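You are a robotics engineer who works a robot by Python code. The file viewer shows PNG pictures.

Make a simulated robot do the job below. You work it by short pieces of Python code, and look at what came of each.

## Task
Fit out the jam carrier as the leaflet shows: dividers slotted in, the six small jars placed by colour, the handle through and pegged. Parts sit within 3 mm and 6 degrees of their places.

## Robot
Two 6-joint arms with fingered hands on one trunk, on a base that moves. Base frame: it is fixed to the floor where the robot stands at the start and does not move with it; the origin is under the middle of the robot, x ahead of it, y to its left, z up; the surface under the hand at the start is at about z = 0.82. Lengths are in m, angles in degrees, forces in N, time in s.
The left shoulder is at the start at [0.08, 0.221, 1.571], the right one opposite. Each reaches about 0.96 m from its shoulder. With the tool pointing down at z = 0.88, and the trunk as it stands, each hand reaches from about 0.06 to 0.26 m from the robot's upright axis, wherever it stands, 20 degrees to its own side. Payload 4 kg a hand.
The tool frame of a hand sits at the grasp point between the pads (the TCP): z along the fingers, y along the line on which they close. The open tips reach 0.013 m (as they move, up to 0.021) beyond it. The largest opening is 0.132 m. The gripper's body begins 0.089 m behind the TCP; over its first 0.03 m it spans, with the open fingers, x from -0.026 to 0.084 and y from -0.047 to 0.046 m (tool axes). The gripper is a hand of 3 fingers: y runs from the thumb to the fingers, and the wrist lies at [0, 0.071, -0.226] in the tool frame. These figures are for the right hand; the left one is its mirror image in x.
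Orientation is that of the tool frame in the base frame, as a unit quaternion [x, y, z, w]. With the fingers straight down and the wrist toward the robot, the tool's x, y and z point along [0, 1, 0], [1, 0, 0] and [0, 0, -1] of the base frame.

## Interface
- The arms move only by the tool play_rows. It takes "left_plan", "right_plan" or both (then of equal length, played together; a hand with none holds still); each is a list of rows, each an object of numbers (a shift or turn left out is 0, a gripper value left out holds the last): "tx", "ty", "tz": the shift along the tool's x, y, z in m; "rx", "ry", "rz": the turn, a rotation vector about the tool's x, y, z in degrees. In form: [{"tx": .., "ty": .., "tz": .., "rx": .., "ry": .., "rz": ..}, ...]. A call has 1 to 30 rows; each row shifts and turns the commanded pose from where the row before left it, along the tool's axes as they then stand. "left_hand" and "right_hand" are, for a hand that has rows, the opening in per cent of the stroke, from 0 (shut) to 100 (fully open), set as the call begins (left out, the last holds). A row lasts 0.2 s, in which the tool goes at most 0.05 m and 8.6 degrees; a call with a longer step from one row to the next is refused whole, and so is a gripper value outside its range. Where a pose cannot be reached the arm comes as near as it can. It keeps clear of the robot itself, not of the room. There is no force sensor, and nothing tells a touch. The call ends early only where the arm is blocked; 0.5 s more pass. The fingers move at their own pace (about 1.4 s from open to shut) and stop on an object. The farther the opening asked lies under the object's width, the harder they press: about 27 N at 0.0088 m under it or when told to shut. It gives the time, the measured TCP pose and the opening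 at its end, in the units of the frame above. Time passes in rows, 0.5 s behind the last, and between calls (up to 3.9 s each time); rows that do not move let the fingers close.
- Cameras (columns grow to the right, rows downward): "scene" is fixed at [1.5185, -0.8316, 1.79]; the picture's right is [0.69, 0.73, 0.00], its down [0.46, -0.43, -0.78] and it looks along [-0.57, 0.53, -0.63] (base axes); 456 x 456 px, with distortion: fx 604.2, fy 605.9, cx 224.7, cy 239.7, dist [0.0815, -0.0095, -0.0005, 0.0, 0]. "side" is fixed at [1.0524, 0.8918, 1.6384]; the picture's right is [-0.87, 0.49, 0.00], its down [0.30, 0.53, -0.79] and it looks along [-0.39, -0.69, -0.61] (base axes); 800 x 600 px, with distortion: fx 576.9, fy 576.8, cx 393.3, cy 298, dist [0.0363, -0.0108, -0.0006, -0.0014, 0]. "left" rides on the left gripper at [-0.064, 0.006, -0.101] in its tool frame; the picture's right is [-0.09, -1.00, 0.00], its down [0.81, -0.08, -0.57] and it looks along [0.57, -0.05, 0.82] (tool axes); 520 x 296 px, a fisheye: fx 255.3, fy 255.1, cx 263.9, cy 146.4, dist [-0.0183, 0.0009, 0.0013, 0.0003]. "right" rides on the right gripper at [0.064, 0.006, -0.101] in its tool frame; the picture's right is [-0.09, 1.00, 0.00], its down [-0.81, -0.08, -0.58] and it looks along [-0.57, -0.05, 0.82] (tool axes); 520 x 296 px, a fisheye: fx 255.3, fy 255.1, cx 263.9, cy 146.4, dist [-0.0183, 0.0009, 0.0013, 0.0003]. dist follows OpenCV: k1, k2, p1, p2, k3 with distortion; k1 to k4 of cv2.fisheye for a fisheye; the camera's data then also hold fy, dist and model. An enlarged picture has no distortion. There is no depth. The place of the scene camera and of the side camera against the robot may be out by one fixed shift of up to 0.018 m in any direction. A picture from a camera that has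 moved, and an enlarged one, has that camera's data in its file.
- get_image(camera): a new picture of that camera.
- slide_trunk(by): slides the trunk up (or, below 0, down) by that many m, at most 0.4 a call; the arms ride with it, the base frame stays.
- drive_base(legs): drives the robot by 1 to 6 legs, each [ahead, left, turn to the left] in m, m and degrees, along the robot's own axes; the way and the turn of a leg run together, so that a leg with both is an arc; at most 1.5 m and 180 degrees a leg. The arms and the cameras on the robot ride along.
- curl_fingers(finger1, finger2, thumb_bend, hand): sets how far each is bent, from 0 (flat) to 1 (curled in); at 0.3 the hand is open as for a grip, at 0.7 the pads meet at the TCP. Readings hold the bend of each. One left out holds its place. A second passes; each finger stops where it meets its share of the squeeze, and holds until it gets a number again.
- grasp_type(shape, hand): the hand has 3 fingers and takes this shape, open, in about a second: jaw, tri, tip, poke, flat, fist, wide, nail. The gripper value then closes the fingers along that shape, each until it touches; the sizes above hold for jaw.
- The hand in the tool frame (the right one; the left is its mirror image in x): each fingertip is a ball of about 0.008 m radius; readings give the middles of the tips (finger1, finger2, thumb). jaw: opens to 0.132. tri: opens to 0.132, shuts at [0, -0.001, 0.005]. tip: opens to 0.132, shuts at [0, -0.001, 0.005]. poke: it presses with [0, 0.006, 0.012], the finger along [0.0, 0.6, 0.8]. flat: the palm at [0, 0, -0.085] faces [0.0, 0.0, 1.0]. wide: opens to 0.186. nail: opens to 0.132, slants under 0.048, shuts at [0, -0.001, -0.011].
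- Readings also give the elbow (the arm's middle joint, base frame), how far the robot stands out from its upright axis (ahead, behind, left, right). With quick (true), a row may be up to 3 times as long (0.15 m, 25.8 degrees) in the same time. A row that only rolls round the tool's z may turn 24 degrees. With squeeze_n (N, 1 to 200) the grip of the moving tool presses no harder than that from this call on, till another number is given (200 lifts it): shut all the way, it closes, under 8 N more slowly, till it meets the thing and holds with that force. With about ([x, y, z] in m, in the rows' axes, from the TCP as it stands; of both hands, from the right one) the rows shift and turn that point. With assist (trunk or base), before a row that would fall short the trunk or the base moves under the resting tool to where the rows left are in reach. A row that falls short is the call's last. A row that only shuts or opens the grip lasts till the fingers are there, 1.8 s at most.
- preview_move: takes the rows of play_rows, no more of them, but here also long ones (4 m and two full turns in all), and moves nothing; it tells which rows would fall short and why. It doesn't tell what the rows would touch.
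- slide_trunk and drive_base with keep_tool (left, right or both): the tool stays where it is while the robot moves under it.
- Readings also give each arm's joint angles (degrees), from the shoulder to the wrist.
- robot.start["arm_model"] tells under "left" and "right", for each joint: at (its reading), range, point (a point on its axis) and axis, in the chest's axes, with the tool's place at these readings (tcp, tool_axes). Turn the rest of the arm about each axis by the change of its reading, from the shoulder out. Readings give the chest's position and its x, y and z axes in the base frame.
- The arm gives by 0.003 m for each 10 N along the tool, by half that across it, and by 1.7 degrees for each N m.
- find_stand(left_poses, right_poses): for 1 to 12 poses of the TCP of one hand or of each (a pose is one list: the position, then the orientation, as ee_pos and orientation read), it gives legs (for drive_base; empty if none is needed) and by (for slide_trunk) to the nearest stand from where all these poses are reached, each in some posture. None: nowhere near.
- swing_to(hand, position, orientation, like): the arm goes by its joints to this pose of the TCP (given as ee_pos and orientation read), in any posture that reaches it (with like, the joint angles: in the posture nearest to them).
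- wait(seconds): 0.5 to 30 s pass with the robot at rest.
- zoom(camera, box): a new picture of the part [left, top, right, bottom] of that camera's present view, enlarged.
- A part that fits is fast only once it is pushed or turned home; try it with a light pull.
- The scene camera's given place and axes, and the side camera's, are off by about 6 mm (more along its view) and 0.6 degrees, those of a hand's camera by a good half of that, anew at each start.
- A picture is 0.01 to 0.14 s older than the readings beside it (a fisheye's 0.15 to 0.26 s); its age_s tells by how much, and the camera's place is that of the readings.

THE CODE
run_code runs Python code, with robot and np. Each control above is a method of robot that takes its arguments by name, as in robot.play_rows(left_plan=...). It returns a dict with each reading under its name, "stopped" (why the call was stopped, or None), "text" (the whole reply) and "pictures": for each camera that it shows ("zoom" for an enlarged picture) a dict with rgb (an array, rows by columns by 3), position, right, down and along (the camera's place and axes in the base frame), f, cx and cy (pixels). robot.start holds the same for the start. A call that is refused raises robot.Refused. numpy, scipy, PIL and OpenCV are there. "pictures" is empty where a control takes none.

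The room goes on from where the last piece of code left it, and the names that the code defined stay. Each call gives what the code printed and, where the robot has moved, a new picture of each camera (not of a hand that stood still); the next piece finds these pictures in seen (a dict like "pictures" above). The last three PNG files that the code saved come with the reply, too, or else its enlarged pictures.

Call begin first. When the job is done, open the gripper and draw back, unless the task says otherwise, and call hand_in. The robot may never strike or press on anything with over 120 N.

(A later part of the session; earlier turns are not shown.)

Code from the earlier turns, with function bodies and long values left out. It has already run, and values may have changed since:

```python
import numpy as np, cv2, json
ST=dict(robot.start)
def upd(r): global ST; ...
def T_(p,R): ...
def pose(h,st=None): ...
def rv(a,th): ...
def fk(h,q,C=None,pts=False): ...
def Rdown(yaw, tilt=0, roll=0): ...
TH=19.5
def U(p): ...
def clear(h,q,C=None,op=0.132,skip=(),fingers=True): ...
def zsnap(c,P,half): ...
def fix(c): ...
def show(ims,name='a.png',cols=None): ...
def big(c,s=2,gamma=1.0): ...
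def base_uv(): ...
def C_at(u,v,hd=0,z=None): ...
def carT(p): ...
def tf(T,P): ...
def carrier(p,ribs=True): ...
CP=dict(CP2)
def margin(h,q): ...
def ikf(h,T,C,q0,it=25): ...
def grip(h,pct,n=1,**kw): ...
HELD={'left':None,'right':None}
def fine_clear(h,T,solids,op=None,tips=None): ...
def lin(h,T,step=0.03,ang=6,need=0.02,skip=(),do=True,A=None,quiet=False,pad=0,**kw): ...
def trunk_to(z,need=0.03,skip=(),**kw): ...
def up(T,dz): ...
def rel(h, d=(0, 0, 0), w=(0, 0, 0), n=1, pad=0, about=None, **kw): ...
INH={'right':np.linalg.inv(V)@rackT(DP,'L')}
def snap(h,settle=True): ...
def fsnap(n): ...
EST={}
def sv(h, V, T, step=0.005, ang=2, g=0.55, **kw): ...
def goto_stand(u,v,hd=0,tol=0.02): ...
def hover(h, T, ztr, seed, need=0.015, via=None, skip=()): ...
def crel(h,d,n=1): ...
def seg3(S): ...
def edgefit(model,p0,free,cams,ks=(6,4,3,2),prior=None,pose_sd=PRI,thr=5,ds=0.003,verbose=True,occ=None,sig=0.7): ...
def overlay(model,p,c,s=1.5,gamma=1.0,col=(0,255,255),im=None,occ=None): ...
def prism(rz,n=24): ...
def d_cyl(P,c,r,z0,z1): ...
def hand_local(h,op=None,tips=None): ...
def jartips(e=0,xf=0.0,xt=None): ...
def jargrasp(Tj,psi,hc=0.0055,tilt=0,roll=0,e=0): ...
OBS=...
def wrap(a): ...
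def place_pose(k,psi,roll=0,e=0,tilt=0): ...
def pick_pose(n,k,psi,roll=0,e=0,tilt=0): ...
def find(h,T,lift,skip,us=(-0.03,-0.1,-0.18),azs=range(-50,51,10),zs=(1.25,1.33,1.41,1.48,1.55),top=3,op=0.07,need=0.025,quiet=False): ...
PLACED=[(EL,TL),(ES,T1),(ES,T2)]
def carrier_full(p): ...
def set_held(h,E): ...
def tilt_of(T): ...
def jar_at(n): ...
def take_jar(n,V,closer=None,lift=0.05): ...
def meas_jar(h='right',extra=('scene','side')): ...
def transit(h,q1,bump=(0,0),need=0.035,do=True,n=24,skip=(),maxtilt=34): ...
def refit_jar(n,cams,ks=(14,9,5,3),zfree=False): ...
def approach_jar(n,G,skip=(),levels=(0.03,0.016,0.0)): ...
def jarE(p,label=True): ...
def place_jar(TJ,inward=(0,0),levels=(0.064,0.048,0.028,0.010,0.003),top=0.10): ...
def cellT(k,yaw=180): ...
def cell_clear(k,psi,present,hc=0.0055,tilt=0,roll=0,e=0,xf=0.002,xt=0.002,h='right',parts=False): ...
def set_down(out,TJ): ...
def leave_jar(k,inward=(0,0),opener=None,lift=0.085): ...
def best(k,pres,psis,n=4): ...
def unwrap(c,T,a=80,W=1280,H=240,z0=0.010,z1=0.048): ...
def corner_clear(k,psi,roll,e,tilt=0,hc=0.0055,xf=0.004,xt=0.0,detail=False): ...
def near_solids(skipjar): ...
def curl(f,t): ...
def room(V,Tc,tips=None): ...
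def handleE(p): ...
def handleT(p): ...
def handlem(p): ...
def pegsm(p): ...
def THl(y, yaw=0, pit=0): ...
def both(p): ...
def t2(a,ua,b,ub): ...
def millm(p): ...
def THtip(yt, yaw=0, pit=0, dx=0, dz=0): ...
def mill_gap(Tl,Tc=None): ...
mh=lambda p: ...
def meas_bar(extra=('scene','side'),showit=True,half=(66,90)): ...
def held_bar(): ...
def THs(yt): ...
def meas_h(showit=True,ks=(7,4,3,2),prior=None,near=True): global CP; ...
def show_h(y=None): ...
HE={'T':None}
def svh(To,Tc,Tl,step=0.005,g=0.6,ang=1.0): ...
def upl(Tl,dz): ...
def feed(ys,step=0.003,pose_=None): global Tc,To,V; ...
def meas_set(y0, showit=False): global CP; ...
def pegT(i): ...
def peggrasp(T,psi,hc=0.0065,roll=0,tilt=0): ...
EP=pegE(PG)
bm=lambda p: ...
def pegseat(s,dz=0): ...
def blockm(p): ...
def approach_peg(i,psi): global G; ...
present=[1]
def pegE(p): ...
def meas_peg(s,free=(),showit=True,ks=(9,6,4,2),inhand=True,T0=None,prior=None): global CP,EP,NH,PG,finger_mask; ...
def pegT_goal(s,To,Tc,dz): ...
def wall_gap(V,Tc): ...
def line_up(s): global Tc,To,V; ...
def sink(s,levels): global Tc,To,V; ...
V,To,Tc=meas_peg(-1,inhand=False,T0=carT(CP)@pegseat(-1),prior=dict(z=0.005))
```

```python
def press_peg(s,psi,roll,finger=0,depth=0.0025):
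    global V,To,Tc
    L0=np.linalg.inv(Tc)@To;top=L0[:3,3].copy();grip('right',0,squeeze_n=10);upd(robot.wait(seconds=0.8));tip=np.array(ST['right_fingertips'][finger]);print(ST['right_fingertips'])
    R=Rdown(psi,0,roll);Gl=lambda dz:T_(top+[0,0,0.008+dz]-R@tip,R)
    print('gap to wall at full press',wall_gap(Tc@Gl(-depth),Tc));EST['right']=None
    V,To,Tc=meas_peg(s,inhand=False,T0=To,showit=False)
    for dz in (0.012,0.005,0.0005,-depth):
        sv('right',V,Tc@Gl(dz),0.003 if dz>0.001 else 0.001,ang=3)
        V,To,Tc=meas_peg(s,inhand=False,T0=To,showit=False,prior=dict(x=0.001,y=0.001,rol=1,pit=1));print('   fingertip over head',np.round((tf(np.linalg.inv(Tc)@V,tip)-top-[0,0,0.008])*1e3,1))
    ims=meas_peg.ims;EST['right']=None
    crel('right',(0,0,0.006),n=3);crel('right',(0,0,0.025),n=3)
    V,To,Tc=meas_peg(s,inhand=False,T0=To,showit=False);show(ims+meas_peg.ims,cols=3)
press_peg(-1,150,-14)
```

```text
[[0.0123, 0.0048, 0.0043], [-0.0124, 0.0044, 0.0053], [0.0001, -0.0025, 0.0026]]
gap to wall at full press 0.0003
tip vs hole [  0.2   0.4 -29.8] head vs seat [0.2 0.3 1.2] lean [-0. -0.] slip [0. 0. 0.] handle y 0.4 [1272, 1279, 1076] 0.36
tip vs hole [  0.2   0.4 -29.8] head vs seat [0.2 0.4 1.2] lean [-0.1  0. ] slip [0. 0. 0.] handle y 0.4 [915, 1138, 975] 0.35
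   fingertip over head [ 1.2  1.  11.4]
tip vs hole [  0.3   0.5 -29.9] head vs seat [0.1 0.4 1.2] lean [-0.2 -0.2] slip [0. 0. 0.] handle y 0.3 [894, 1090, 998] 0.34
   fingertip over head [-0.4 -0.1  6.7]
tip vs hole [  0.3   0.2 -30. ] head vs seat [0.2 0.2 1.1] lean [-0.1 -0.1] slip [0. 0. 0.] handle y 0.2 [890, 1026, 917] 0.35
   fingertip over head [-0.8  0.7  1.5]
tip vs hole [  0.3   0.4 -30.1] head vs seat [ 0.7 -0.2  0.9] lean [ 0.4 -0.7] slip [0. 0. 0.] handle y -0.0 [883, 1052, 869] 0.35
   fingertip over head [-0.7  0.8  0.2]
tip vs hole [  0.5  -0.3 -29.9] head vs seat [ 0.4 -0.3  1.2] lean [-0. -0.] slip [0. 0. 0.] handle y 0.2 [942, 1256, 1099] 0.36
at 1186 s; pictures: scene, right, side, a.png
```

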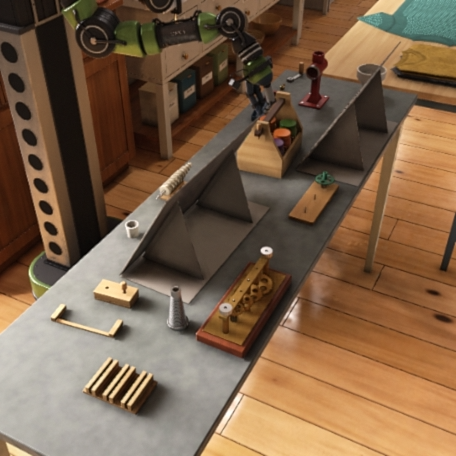

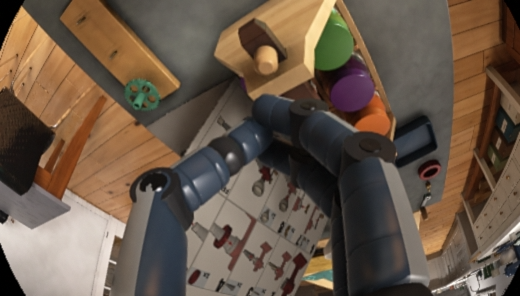

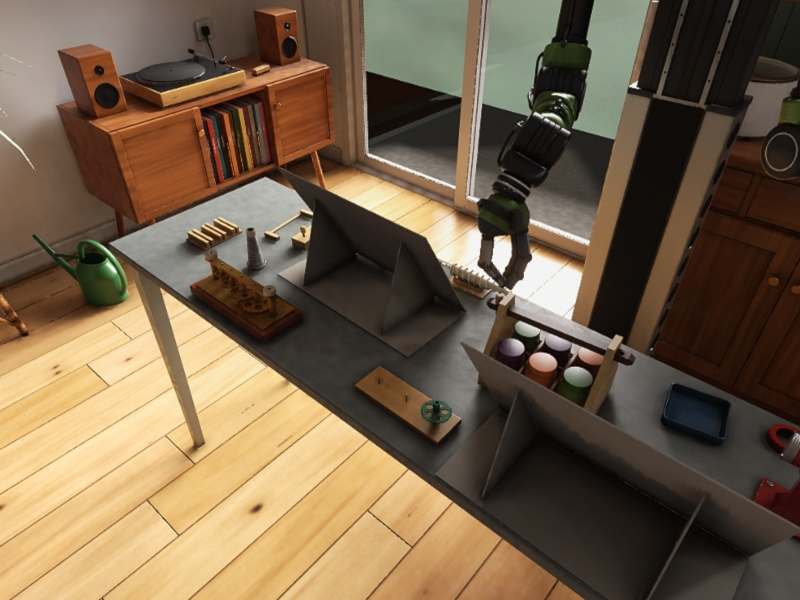

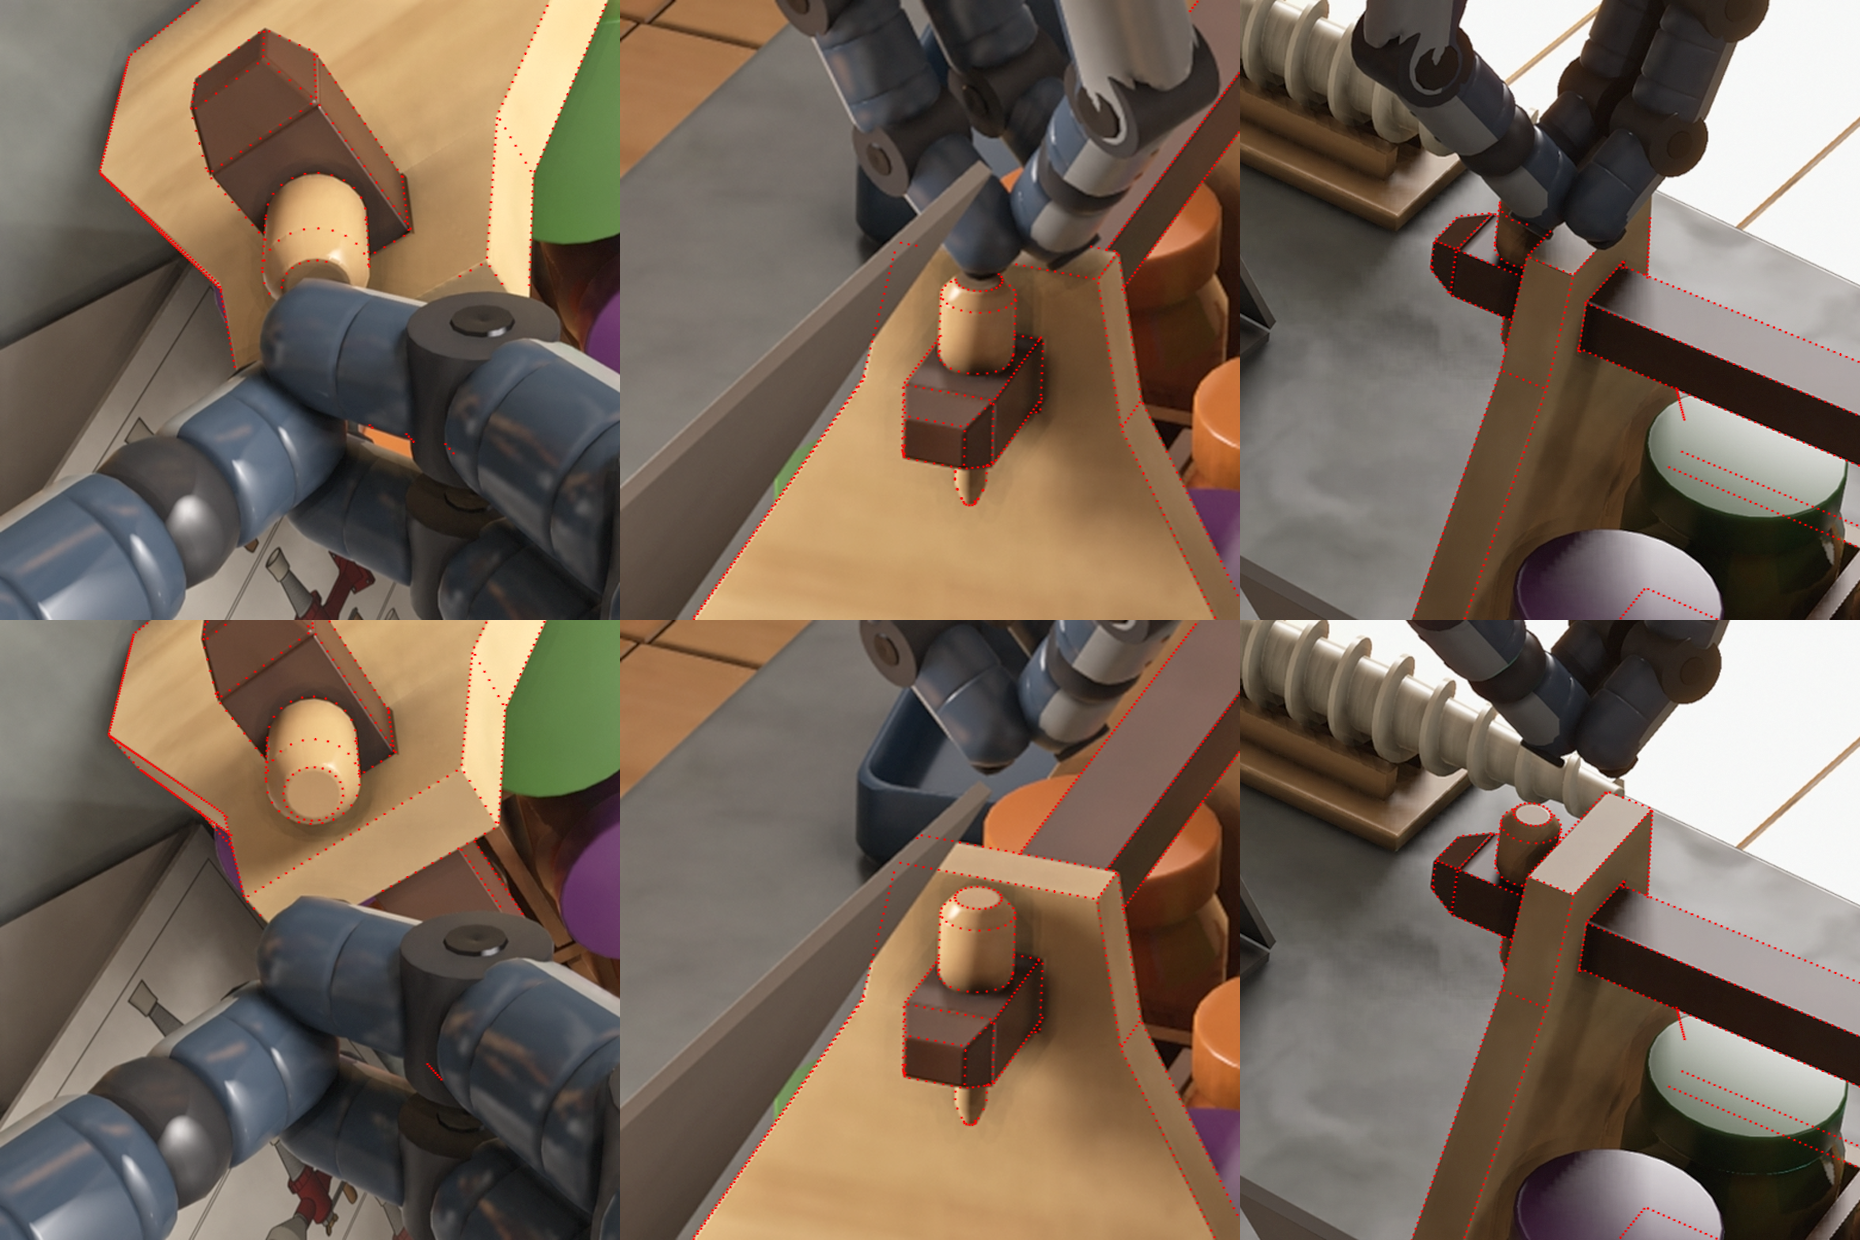

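```python
print(base_uv(),ST['chest position'],ST['right_joint angles'],U(ST['right_ee_pos']),ST['right_opening'],present,len(PLACED),HELD)
```

```text
[-0.099   0.1061 -0.1   ] [-0.1276, 0.0696, 1.5493] [-23.0, 22.2, 0.0, 79.8, -22.9, -66.0, -124.9] [0.5491 0.1047 1.0316] 0.0 [1] 10 {'left': None, 'right': None}
at 1186 s; pictures: none, as the robot has not moved
```

```python
PLACED.append((EP,pegseat(-1,0.0012)))
r=trunk_to(1.585,need=0,skip=('carrier',))
A=pose('right');N=A.copy();N[2,3]=1.22
r=lin('right',N,skip=('carrier',),need=0.02)
print(U(ST['right_ee_pos']),ST['right_joint angles'])
grip('right',20);print(ST['right_opening'])
G1=peggrasp(pegT(1),190+TH)
for (u,v,z),seed in [((-0.03,-0.66,1.55),[-44,22,0,71,-24,-60,-140]),((-0.03,-0.73,1.48),[-49,31,0,68,-26,-68,-138])]:
    for dz in (0,0.04,0.10):
        q,e=ikf('right',up(G1,dz),C_at(u,v,0,z),seed);print(u,v,z,dz,np.round(q),round(e,4),margin('right',q),clear('right',q,C_at(u,v,0,z),0.026,('pegs',)))
    q,e=ikf('right',up(G1,0.10),C_at(u,v,0,z),seed);print('  trunk up',U(fk('right',q,C_at(u,v,0,1.585))[:3,3]),clear('right',q,C_at(u,v,0,1.585),0.026))
```

```text
trunk 1.5831 clear 0.092
lin rows 6 margin 28 clear 0.107 ('stand1', np.int64(63)) [ -23.   29.    0.   95.  -21.  -87. -134.]
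  err mm/deg (array([-1.2,  3.5,  0.1]), array([-0.1 , -0.04, -0.01]))
[0.5485 0.1074 1.2201] [-23.2, 29.4, 0.0, 95.4, -21.0, -87.2, -133.4]
0.0269
-0.03 -0.66 1.55 0 [ -44.   28.    0.   43.  -33.  -41. -127.] 0.0001 31.25527168742277 (np.float64(0.01579000658685203), 'stand1', np.int64(70))
-0.03 -0.66 1.55 0.04 [ -44.   25.    0.   56.  -28.  -49. -134.] 0.0 38.199040315279944 (np.float64(0.02425916438382066), 'stand1', np.int64(70))
-0.03 -0.66 1.55 0.1 [ -44.   23.    0.   69.  -24.  -60. -140.] 0.0 32.09005032058309 (np.float64(0.0261345727338952), 'stand1', np.int64(63))
  trunk up [ 0.4925 -0.5059  1.0034] (np.float64(0.029329314419778593), 'stand1', np.int64(63))
-0.03 -0.73 1.48 0 [ -49.   35.    0.   45.  -31.  -51. -127.] 0.0001 32.7135159828163 (np.float64(0.015786354090959267), 'stand1', np.int64(70))
-0.03 -0.73 1.48 0.04 [ -49.   33.    0.   55.  -28.  -58. -132.] 0.0 39.577201152000015 (np.float64(0.024259118662270745), 'stand1', np.int64(70))
-0.03 -0.73 1.48 0.1 [ -49.   32.    0.   66.  -26.  -67. -138.] 0.0 34.21257488037827 (np.float64(0.026134573800169047), 'stand1', np.int64(63))
  trunk up [ 0.4925 -0.5059  1.0734] (np.float64(0.05213363988668679), 'stand1', np.int64(63))
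at 1192 s; pictures: scene, right, left, side
```

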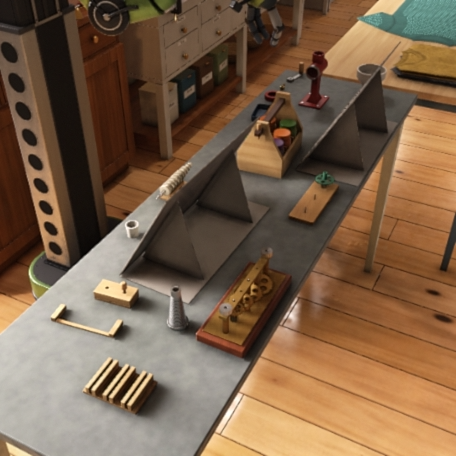

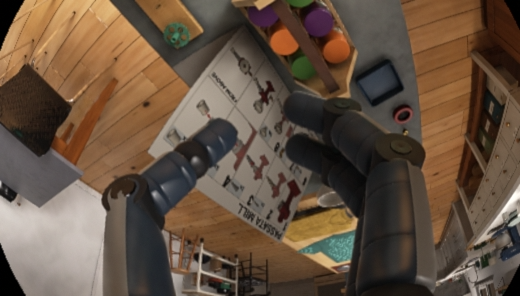

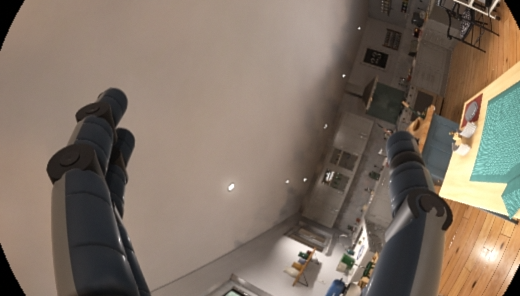

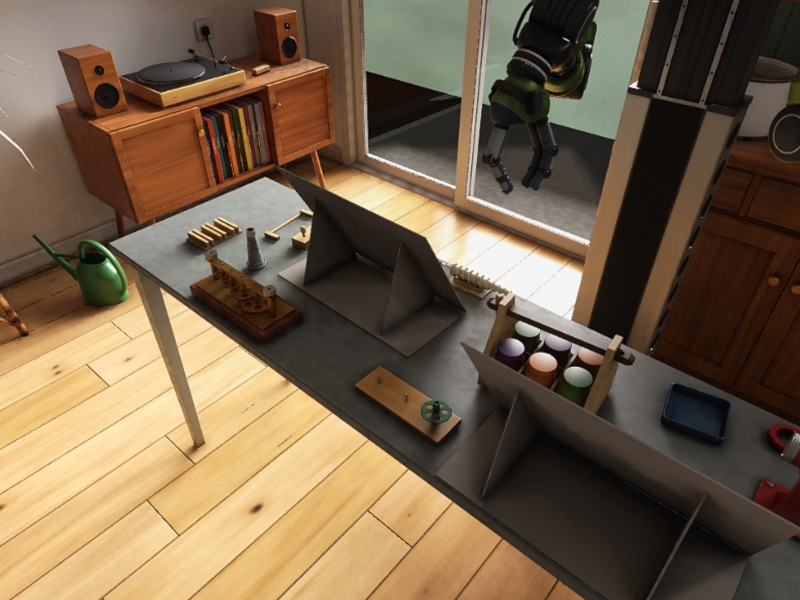

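```python
ok=goto_stand(-0.03,-0.73);print(ok,base_uv())
if ok:
    G1=peggrasp(pegT(1),190+TH)
    ok=hover('right',up(G1,0.10),1.48,[-49,31,0,68,-26,-68,-138],need=0.015,skip=('pegs',))
    print(ok,U(ST['right_ee_pos']),ST['right_joint angles'])
```

```text
drive clear (np.float64(0.11686631744659845), 'stand1', np.int64(7), 'right', np.float64(0.6666666666666666))
base [-0.0369 -0.728  -0.4   ]
True [-0.0369 -0.728  -0.4   ]
hover q [ -49.   33.    0.   65.  -26.  -67. -138.] 0.0
trunk 1.4781 clear 0.025
True [ 0.494  -0.5048  0.9663] [-49.0, 32.3, 0.0, 65.9, -25.6, -67.1, -138.0]
at 1202 s; pictures: scene, right, left, side
```

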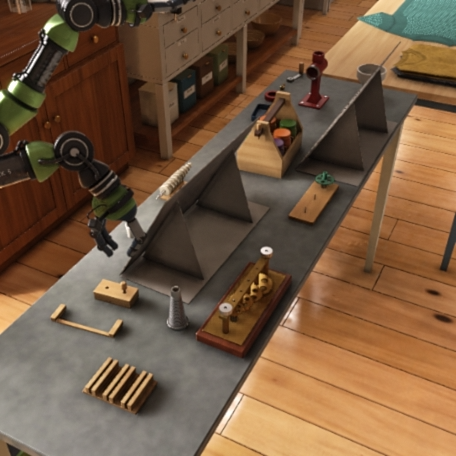

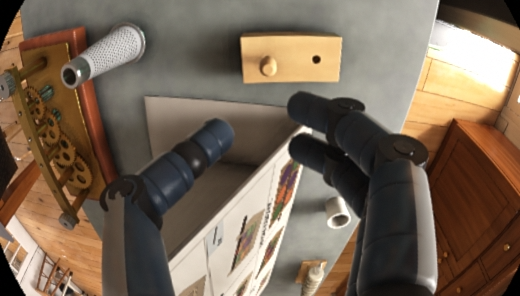

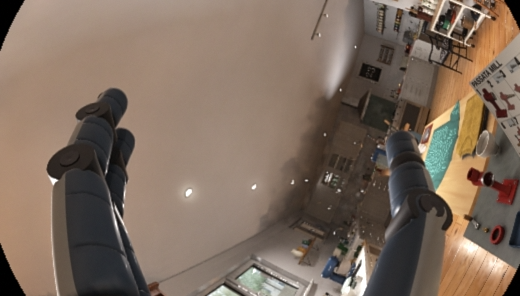

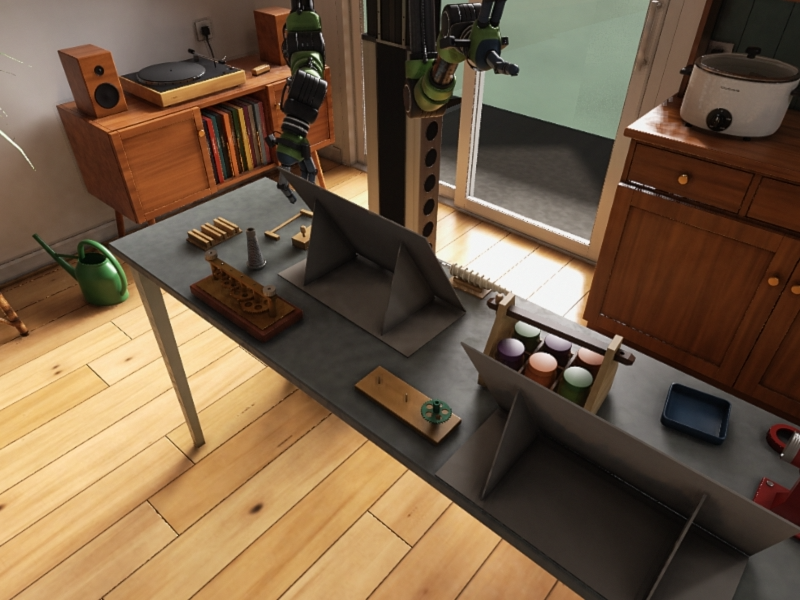

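```python
V=approach_peg(1,190)
print(None if V is None else U(V[:3,3]),ST['right_joint angles'],clear('right',ST['right_joint angles'],None,ST['right_opening'],('pegs',)))
```

```text
(array([ 1. ,  0.1, 38.2]), array([ 0.2 ,  0.02, -0.09])) [520] 0.37
(array([-0.1,  0.3, 21.4]), array([ 0.18,  0.06, -0.09])) [487] 0.37
(array([-1.2,  0.3, 11.1]), array([0.07, 0.18, 0.42])) [422] 0.36
(array([-0.7,  0. , -0.6]), array([-0.43,  0.  , -0.18])) [389] 0.38
(array([ 0.3,  0.1, -0.5]), array([ 0.19, -0.12, -0.17])) [392] 0.33
[ 0.4929 -0.5058  0.8678] [-49.1, 34.1, 0.0, 46.6, -31.1, -51.4, -128.0] (np.float64(0.01841815041361994), 'stand1', np.int64(70))
at 1210 s; pictures: scene, right, side, a.png
```

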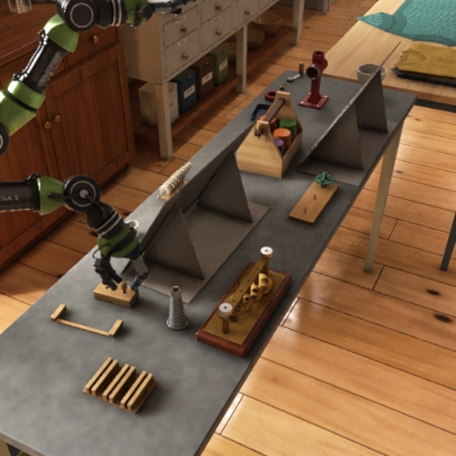

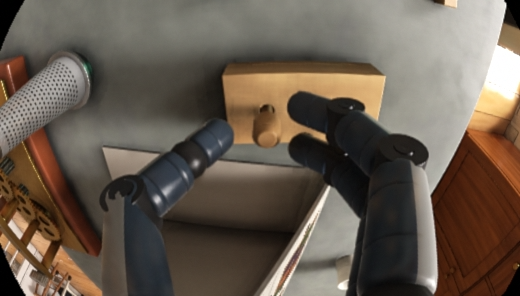

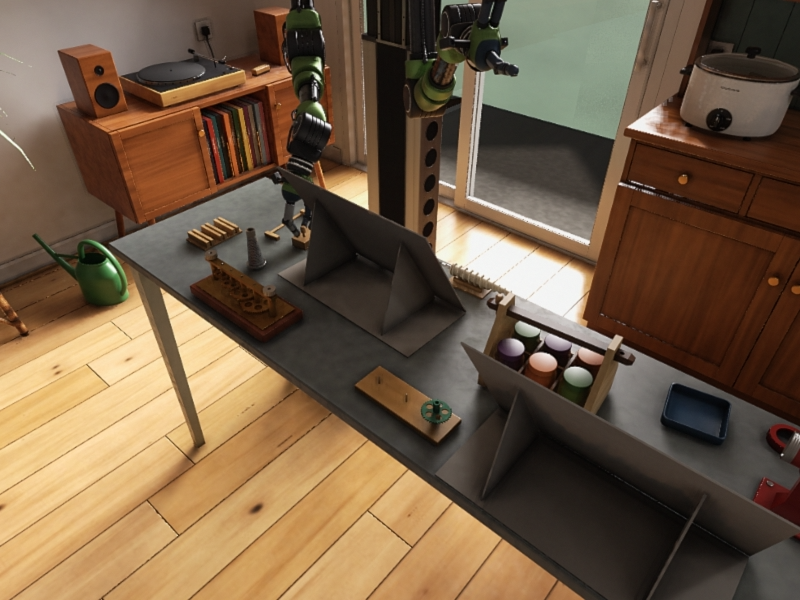

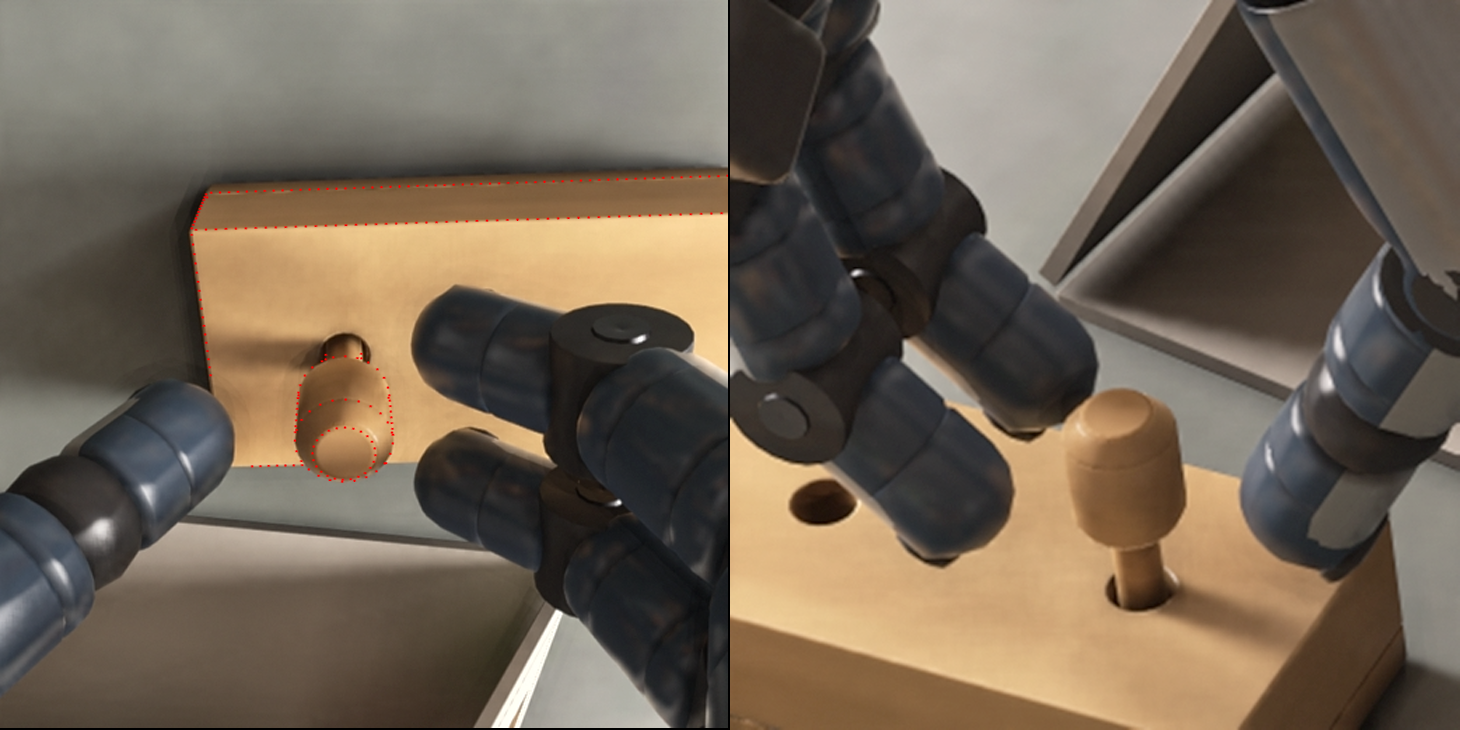

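```python
grip('right',0,squeeze_n=6);upd(robot.wait(seconds=1.5));print(ST['right_opening'],ST['right_fingertips'])
INH['right']=np.linalg.inv(V)@pegT(1)
ims=[big(zsnap(fsnap('scene'),pegT(1)[:3,3],20),1.2,0.8)]
rel('right',(0,0,0.010),n=3)
ims.append(big(zsnap(fsnap('scene'),pegT(1)[:3,3],20),1.2,0.8))
rel('right',(0,0,0.028),n=4)
ims.append(big(zsnap(fsnap('scene'),pegT(1)[:3,3]+[0,0,0.01],20),1.2,0.8))
print(ST['right_opening']);show(ims,cols=3)
```

```text
0.0056 [[0.0126, 0.0065, 0.0047], [-0.0119, 0.0111, 0.0048], [-0.0006, -0.0106, 0.0027]]
0.0062
at 1215 s; pictures: scene, right, side, a.png
```

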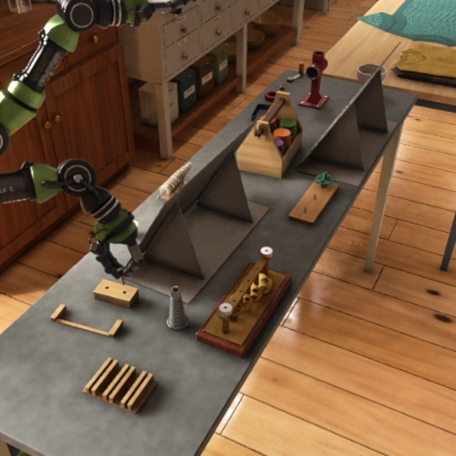

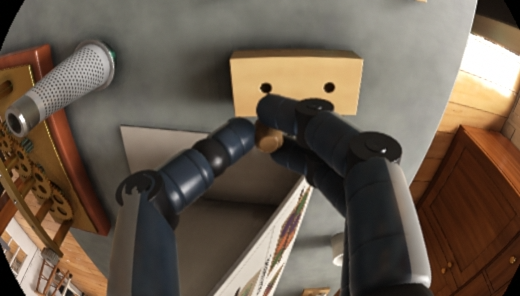

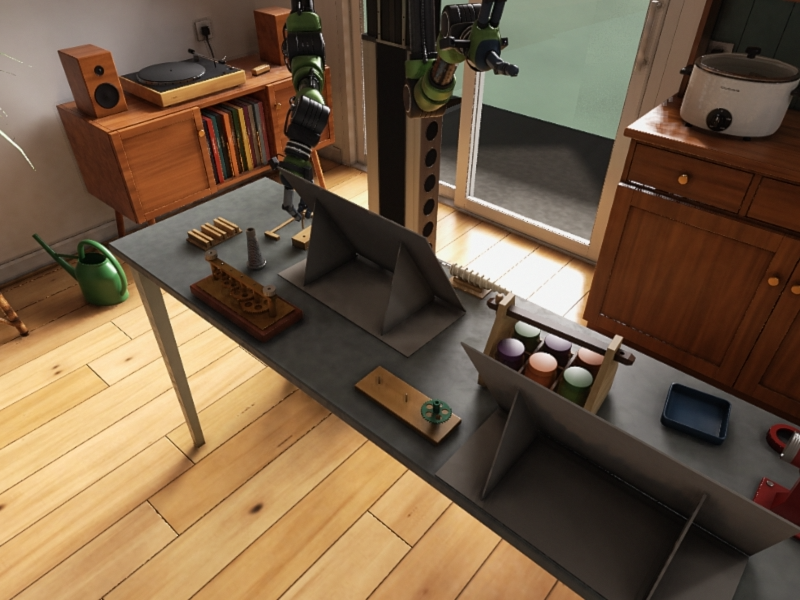

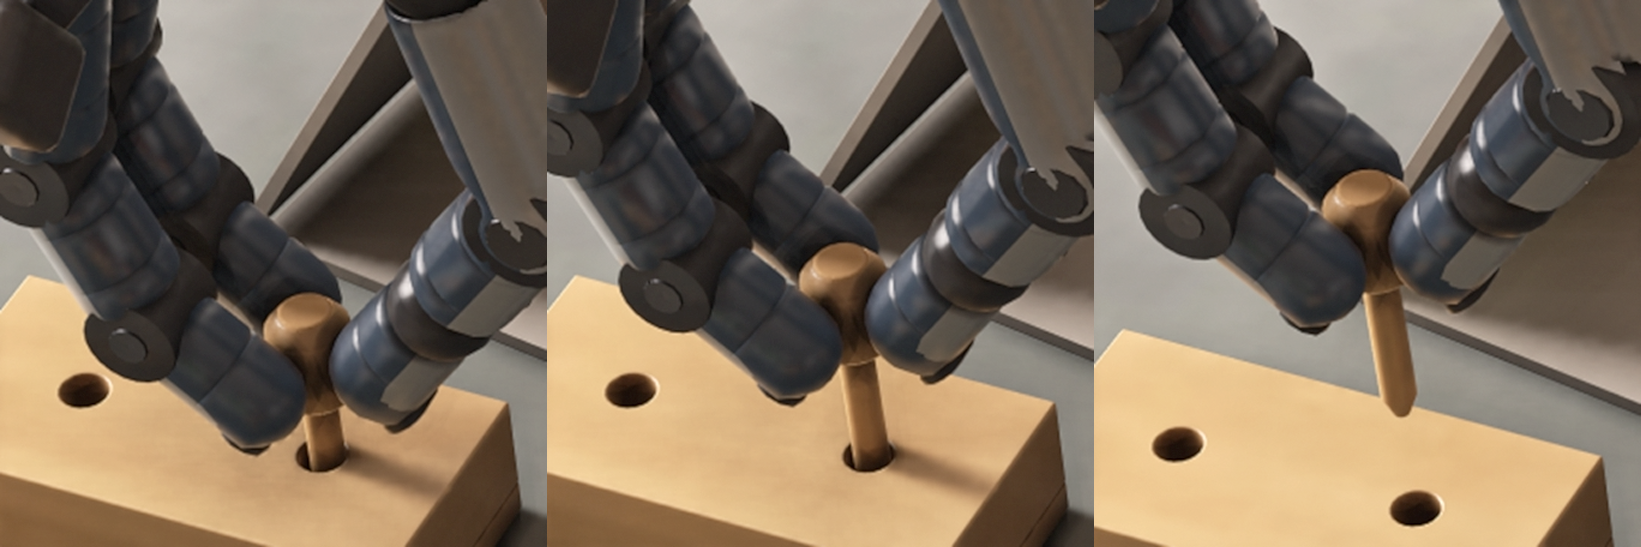

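```python
HELD['right']=tf(INH['right'],[[0,0,-z] for z in (0,.016,.03,.047)]);present=[]
print(ST['right_fingertips'],ST['right_opening'])
c=snap('right');z0=fix(zsnap(c,tf(c['tool'],[0,0,0.015]),60));Tt=z0['toolf'];T0=Tt@INH['right']
at=T0[:3,3]-[0,0,0.025]
cams=[z0,fix(zsnap(fsnap('scene'),at,21)),fix(zsnap(fsnap('side'),at,30))]
def m(p):
    S,so=blockm({});return np.vstack([seg3(S),seg3(tf(T0,EP[0]))]),list(so)+[tf(T0,V_) for V_ in EP[1]]
try:
    show([overlay(m,{},c_,620/c_['rgb'].shape[0],0.8,col=(255,0,0)) for c_ in cams],cols=3)
except Exception as e:
    print(e);show([big(c_,620/c_['rgb'].shape[0],0.8) for c_ in cams],cols=3)
```

```text
[[0.0126, 0.0065, 0.0047], [-0.0127, 0.0101, 0.0042], [-0.0006, -0.0106, 0.0027]] 0.0062
at 1216 s; pictures: scene, side
```

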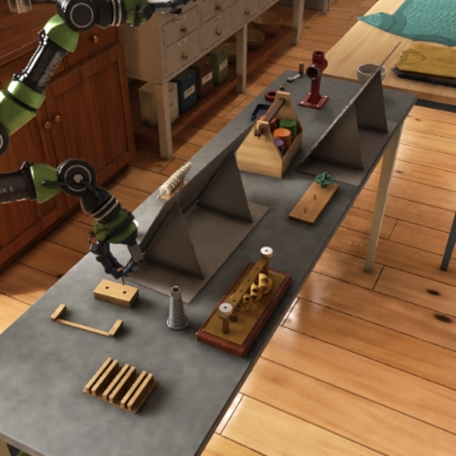

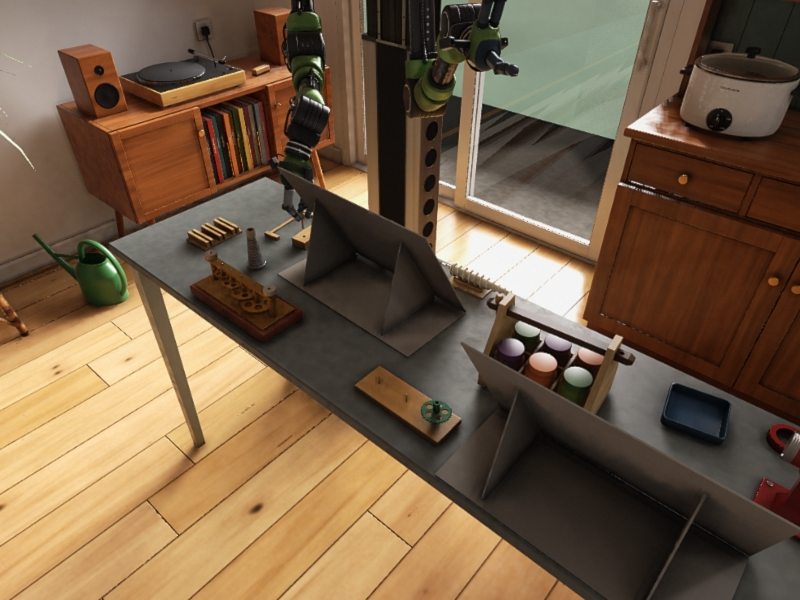

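```python
import os
print([(f,os.path.getmtime(f)) for f in os.listdir('.') if f.endswith('.png')][:10],os.getcwd())
ims=[overlay(m,{},c_,620/c_['rgb'].shape[0],0.8,col=(255,0,0)) for c_ in cams];print([np.array(i).shape for i in ims])
show(ims,cols=3)
```

```text
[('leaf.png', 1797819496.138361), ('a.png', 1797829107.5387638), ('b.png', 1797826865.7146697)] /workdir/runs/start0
[(620, 620, 3), (620, 620, 3), (620, 824, 3)]
at 1216 s; pictures: none, as the robot has not moved
```

View /workdir/runs/start0/a.png

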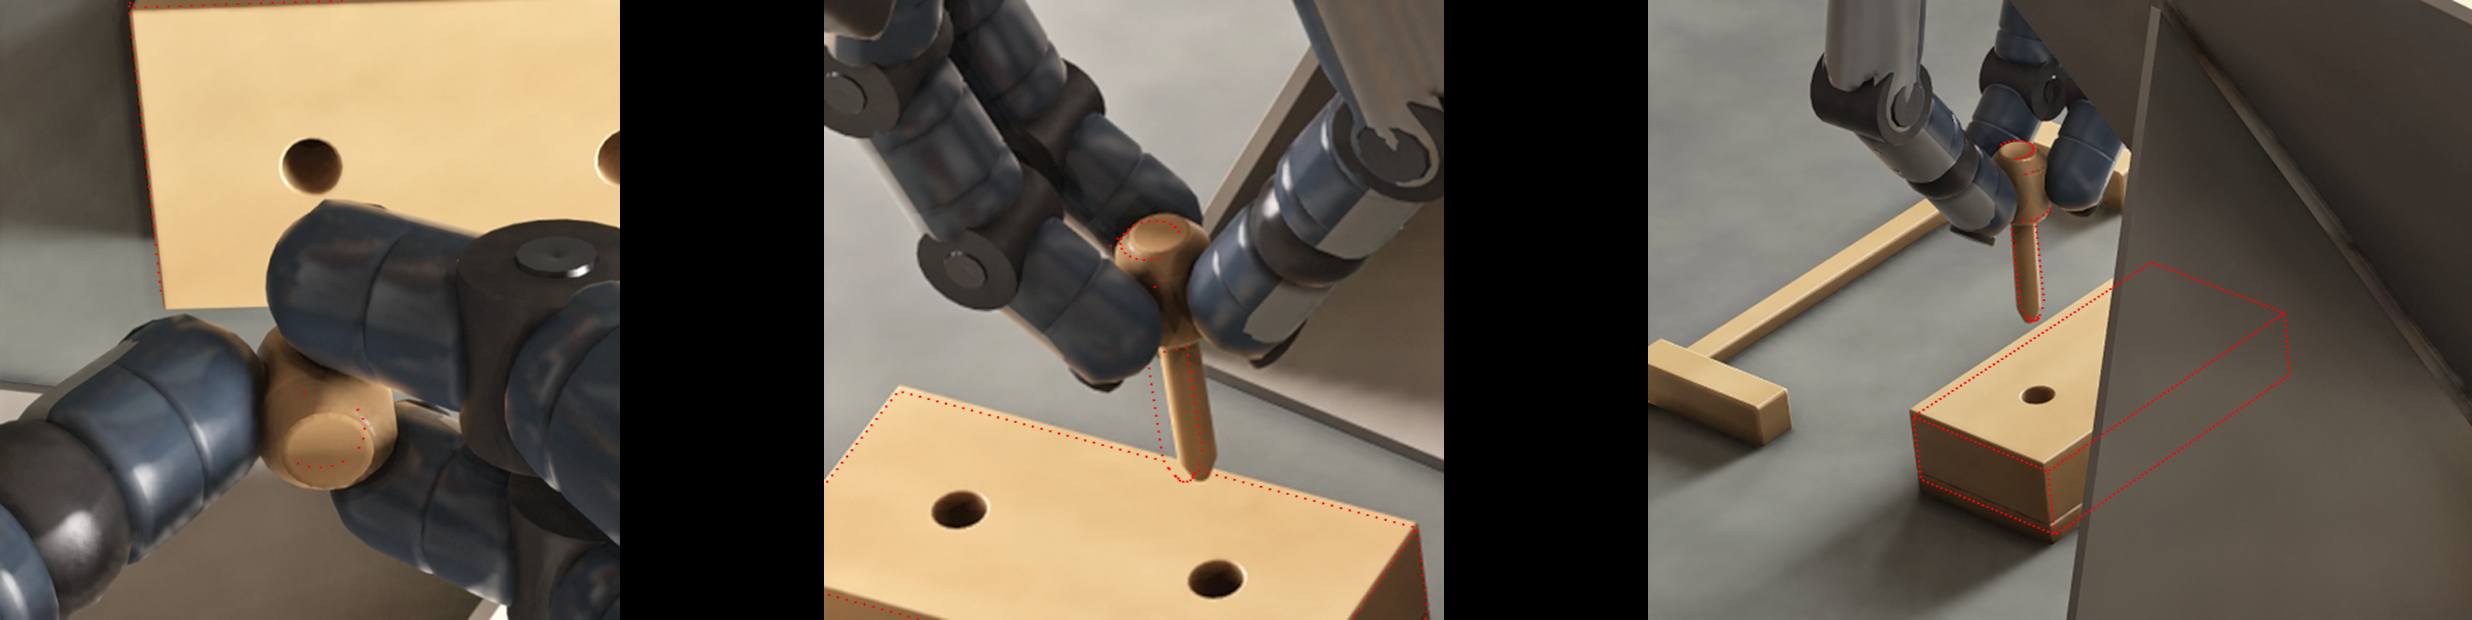

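```python
def hz():
    c=snap('right');return big(zsnap(c,tf(c['tool'],[0,0,0.005]),40),1.2,0.8)
i0=hz();upd(robot.wait(seconds=4));i1=hz();print(ST['right_opening'],ST['right_fingertips'])
A=pose('right');r=lin('right',up(A,0.065),step=0.02,skip=('pegs',),need=0.008)
if r: trunk_to(1.585,need=0.01,skip=('pegs',))
i2=hz();print(ST['right_opening'],ST['right_fingertips'],U(ST['right_ee_pos']),ST['right_joint angles']);print(i0.shape)
show([i0,i1,i2],cols=3)
```

```text
0.0056 [[0.0126, 0.0065, 0.0047], [-0.0127, 0.0101, 0.0042], [-0.0006, -0.0106, 0.0027]]
lin rows 4 margin 33 clear 0.029 ('stand1', np.int64(63)) [ -49.   31.    0.   69.  -26.  -68. -139.]
  err mm/deg (array([1. , 2.2, 0.9]), array([0.09, 0.07, 0.  ]))
trunk 1.5844 clear 0.030
0.0056 [[0.0126, 0.0065, 0.0047], [-0.0127, 0.0101, 0.0042], [-0.0006, -0.0106, 0.0027]] [ 0.4927 -0.5045  1.0786] [-49.2, 31.7, 0.0, 68.0, -25.8, -68.3, -138.4]
(624, 624, 3)
at 1225 s; pictures: scene, right, left, side, a.png
```

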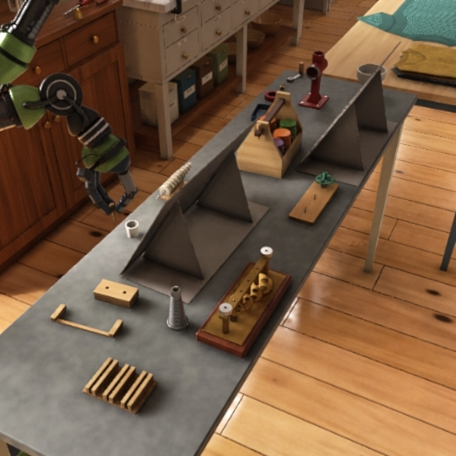

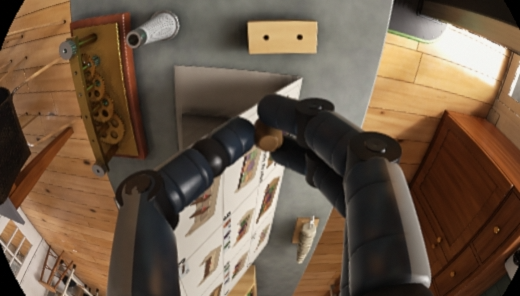

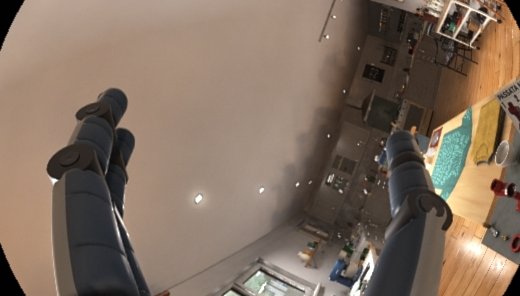

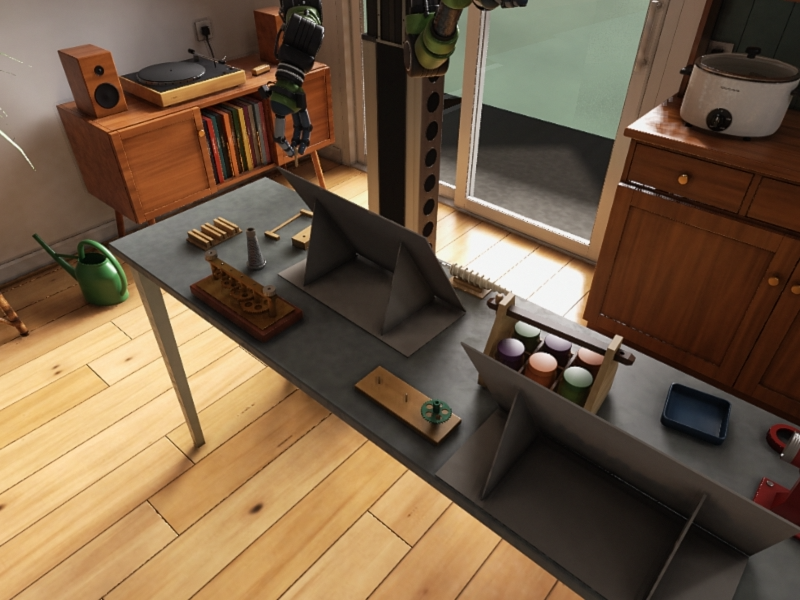

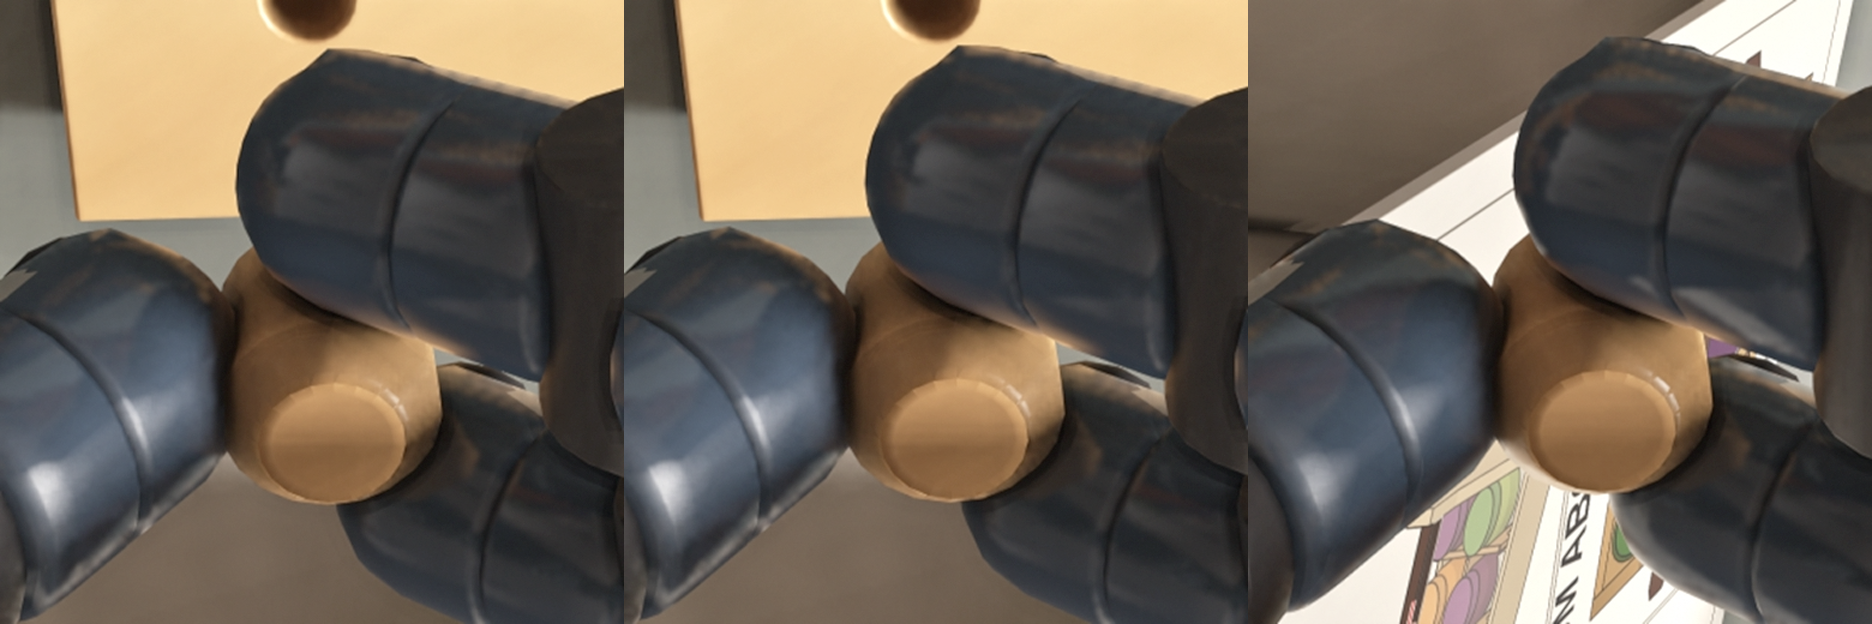

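```python
A=pose('right');N=A.copy();N[2,3]=1.22
r=lin('right',N,need=0.03)
print(U(ST['right_ee_pos']),ST['right_joint angles'],ST['right_opening'])
Gp=lambda dz,psi=80:carT(CP)@peggrasp(pegseat(1,dz),psi)
for st in [(-0.1,0.85,1.55),(-0.08,0.8,1.55),(-0.1,0.75,1.55)]:
    for dz in (0.018,0.06):
        q,e=ikf('right',Gp(dz),C_at(st[0],st[1],0,st[2]),[24,37,0,63,-38,-86,-111]);print(st,dz,np.round(q),round(e,4),round(margin('right',q)),clear('right',q,C_at(st[0],st[1],0,st[2]),0.006,('carrier',)))
    print('  trunk up',U(fk('right',q,C_at(st[0],st[1],0,1.585))[:3,3]),clear('right',q,C_at(st[0],st[1],0,1.585),0.006))
print(OBS)
```

```text
lin rows 5 margin 25 clear 0.070 ('stand1', np.int64(63)) [ -49.   37.    0.   83.  -24.  -87. -147.]
  err mm/deg (array([3.8, 2.3, 1.5]), array([ 0.07, -0.09, -0.  ]))
[ 0.4964 -0.5022  1.2215] [-49.2, 37.7, 0.0, 82.3, -23.9, -86.6, -147.0] 0.0056
(-0.1, 0.85, 1.55) 0.018 [  23.   38.    0.   49.  -39.  -76. -103.] 0.0 37 (np.float64(0.12955408467060545), 'tray', np.int64(87))
(-0.1, 0.85, 1.55) 0.06 [  23.   37.    0.   58.  -38.  -82. -108.] 0.0 33 (np.float64(0.16579778461886144), 'tray', np.int64(87))
  trunk up [0.5212 0.3189 1.0806] (np.float64(0.04302455243630343), 'carrier', np.int64(87))
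(-0.08, 0.8, 1.55) 0.018 [  20.   30.    0.   63.  -39.  -83. -104.] 0.0 32 (np.float64(0.12955412233085503), 'tray', np.int64(87))
(-0.08, 0.8, 1.55) 0.06 [  20.   30.    0.   70.  -38.  -88. -108.] 0.0 27 (np.float64(0.16579695784072868), 'tray', np.int64(87))
  trunk up [0.5212 0.3189 1.0806] (np.float64(0.04302162315527258), 'carrier', np.int64(87))
(-0.1, 0.75, 1.55) 0.018 [ 14.  31.   0.  62. -39. -86. -99.] 0.0 29 (np.float64(0.12955396504992797), 'tray', np.int64(87))
(-0.1, 0.75, 1.55) 0.06 [  14.   31.    0.   69.  -39.  -91. -104.] 0.0 24 (np.float64(0.16579693691065653), 'tray', np.int64(87))
  trunk up [0.5212 0.3189 1.0806] (np.float64(0.043021709815986076), 'carrier', np.int64(87))
{'table': ((0.315, -0.96, 0.76), (0.83, 0.87, 0.823)), 'auger': ((0.32, -0.22, 0.8), (0.4, 0.0, 0.88)), 'cup': ((0.35, -0.37, 0.8), (0.41, -0.3, 0.86)), 'carrier': ((0.452, 0.07, 0.8), (0.61, 0.345, 0.99)), 'mill': ((0.49, 0.57, 0.8), (0.545, 0.68, 0.997)), 'tray': ((0.36, 0.385, 0.8), (0.48, 0.51, 0.85)), 'millparts': ((0.34, 0.55, 0.8), (0.42, 0.87, 0.89)), 'funnel': ((0.6, 0.68, 0.8), (0.74, 0.83, 0.95)), 'gears': ((0.67, -0.56, 0.8), (0.8, -0.26, 0.93)), 'gearboard': ((0.69, -0.05, 0.8), (0.8, 0.18, 0.88)), 'cone': ((0.6, -0.56, 0.8), (0.67, -0.49, 0.935)), 'rack': ((0.55, -0.76, 0.8), (0.69, -0.66, 0.85)), 'handle': ((0.375, -0.635, 0.8), (0.54, -0.565, 0.832)), 'pegs': ((0.42, -0.535, 0.8), (0.518, -0.485, 0.873)), 'cabinet': ((-1.3, -2, 0), (-0.65, 2, 2))}
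at 1226 s; pictures: scene, right, side
```

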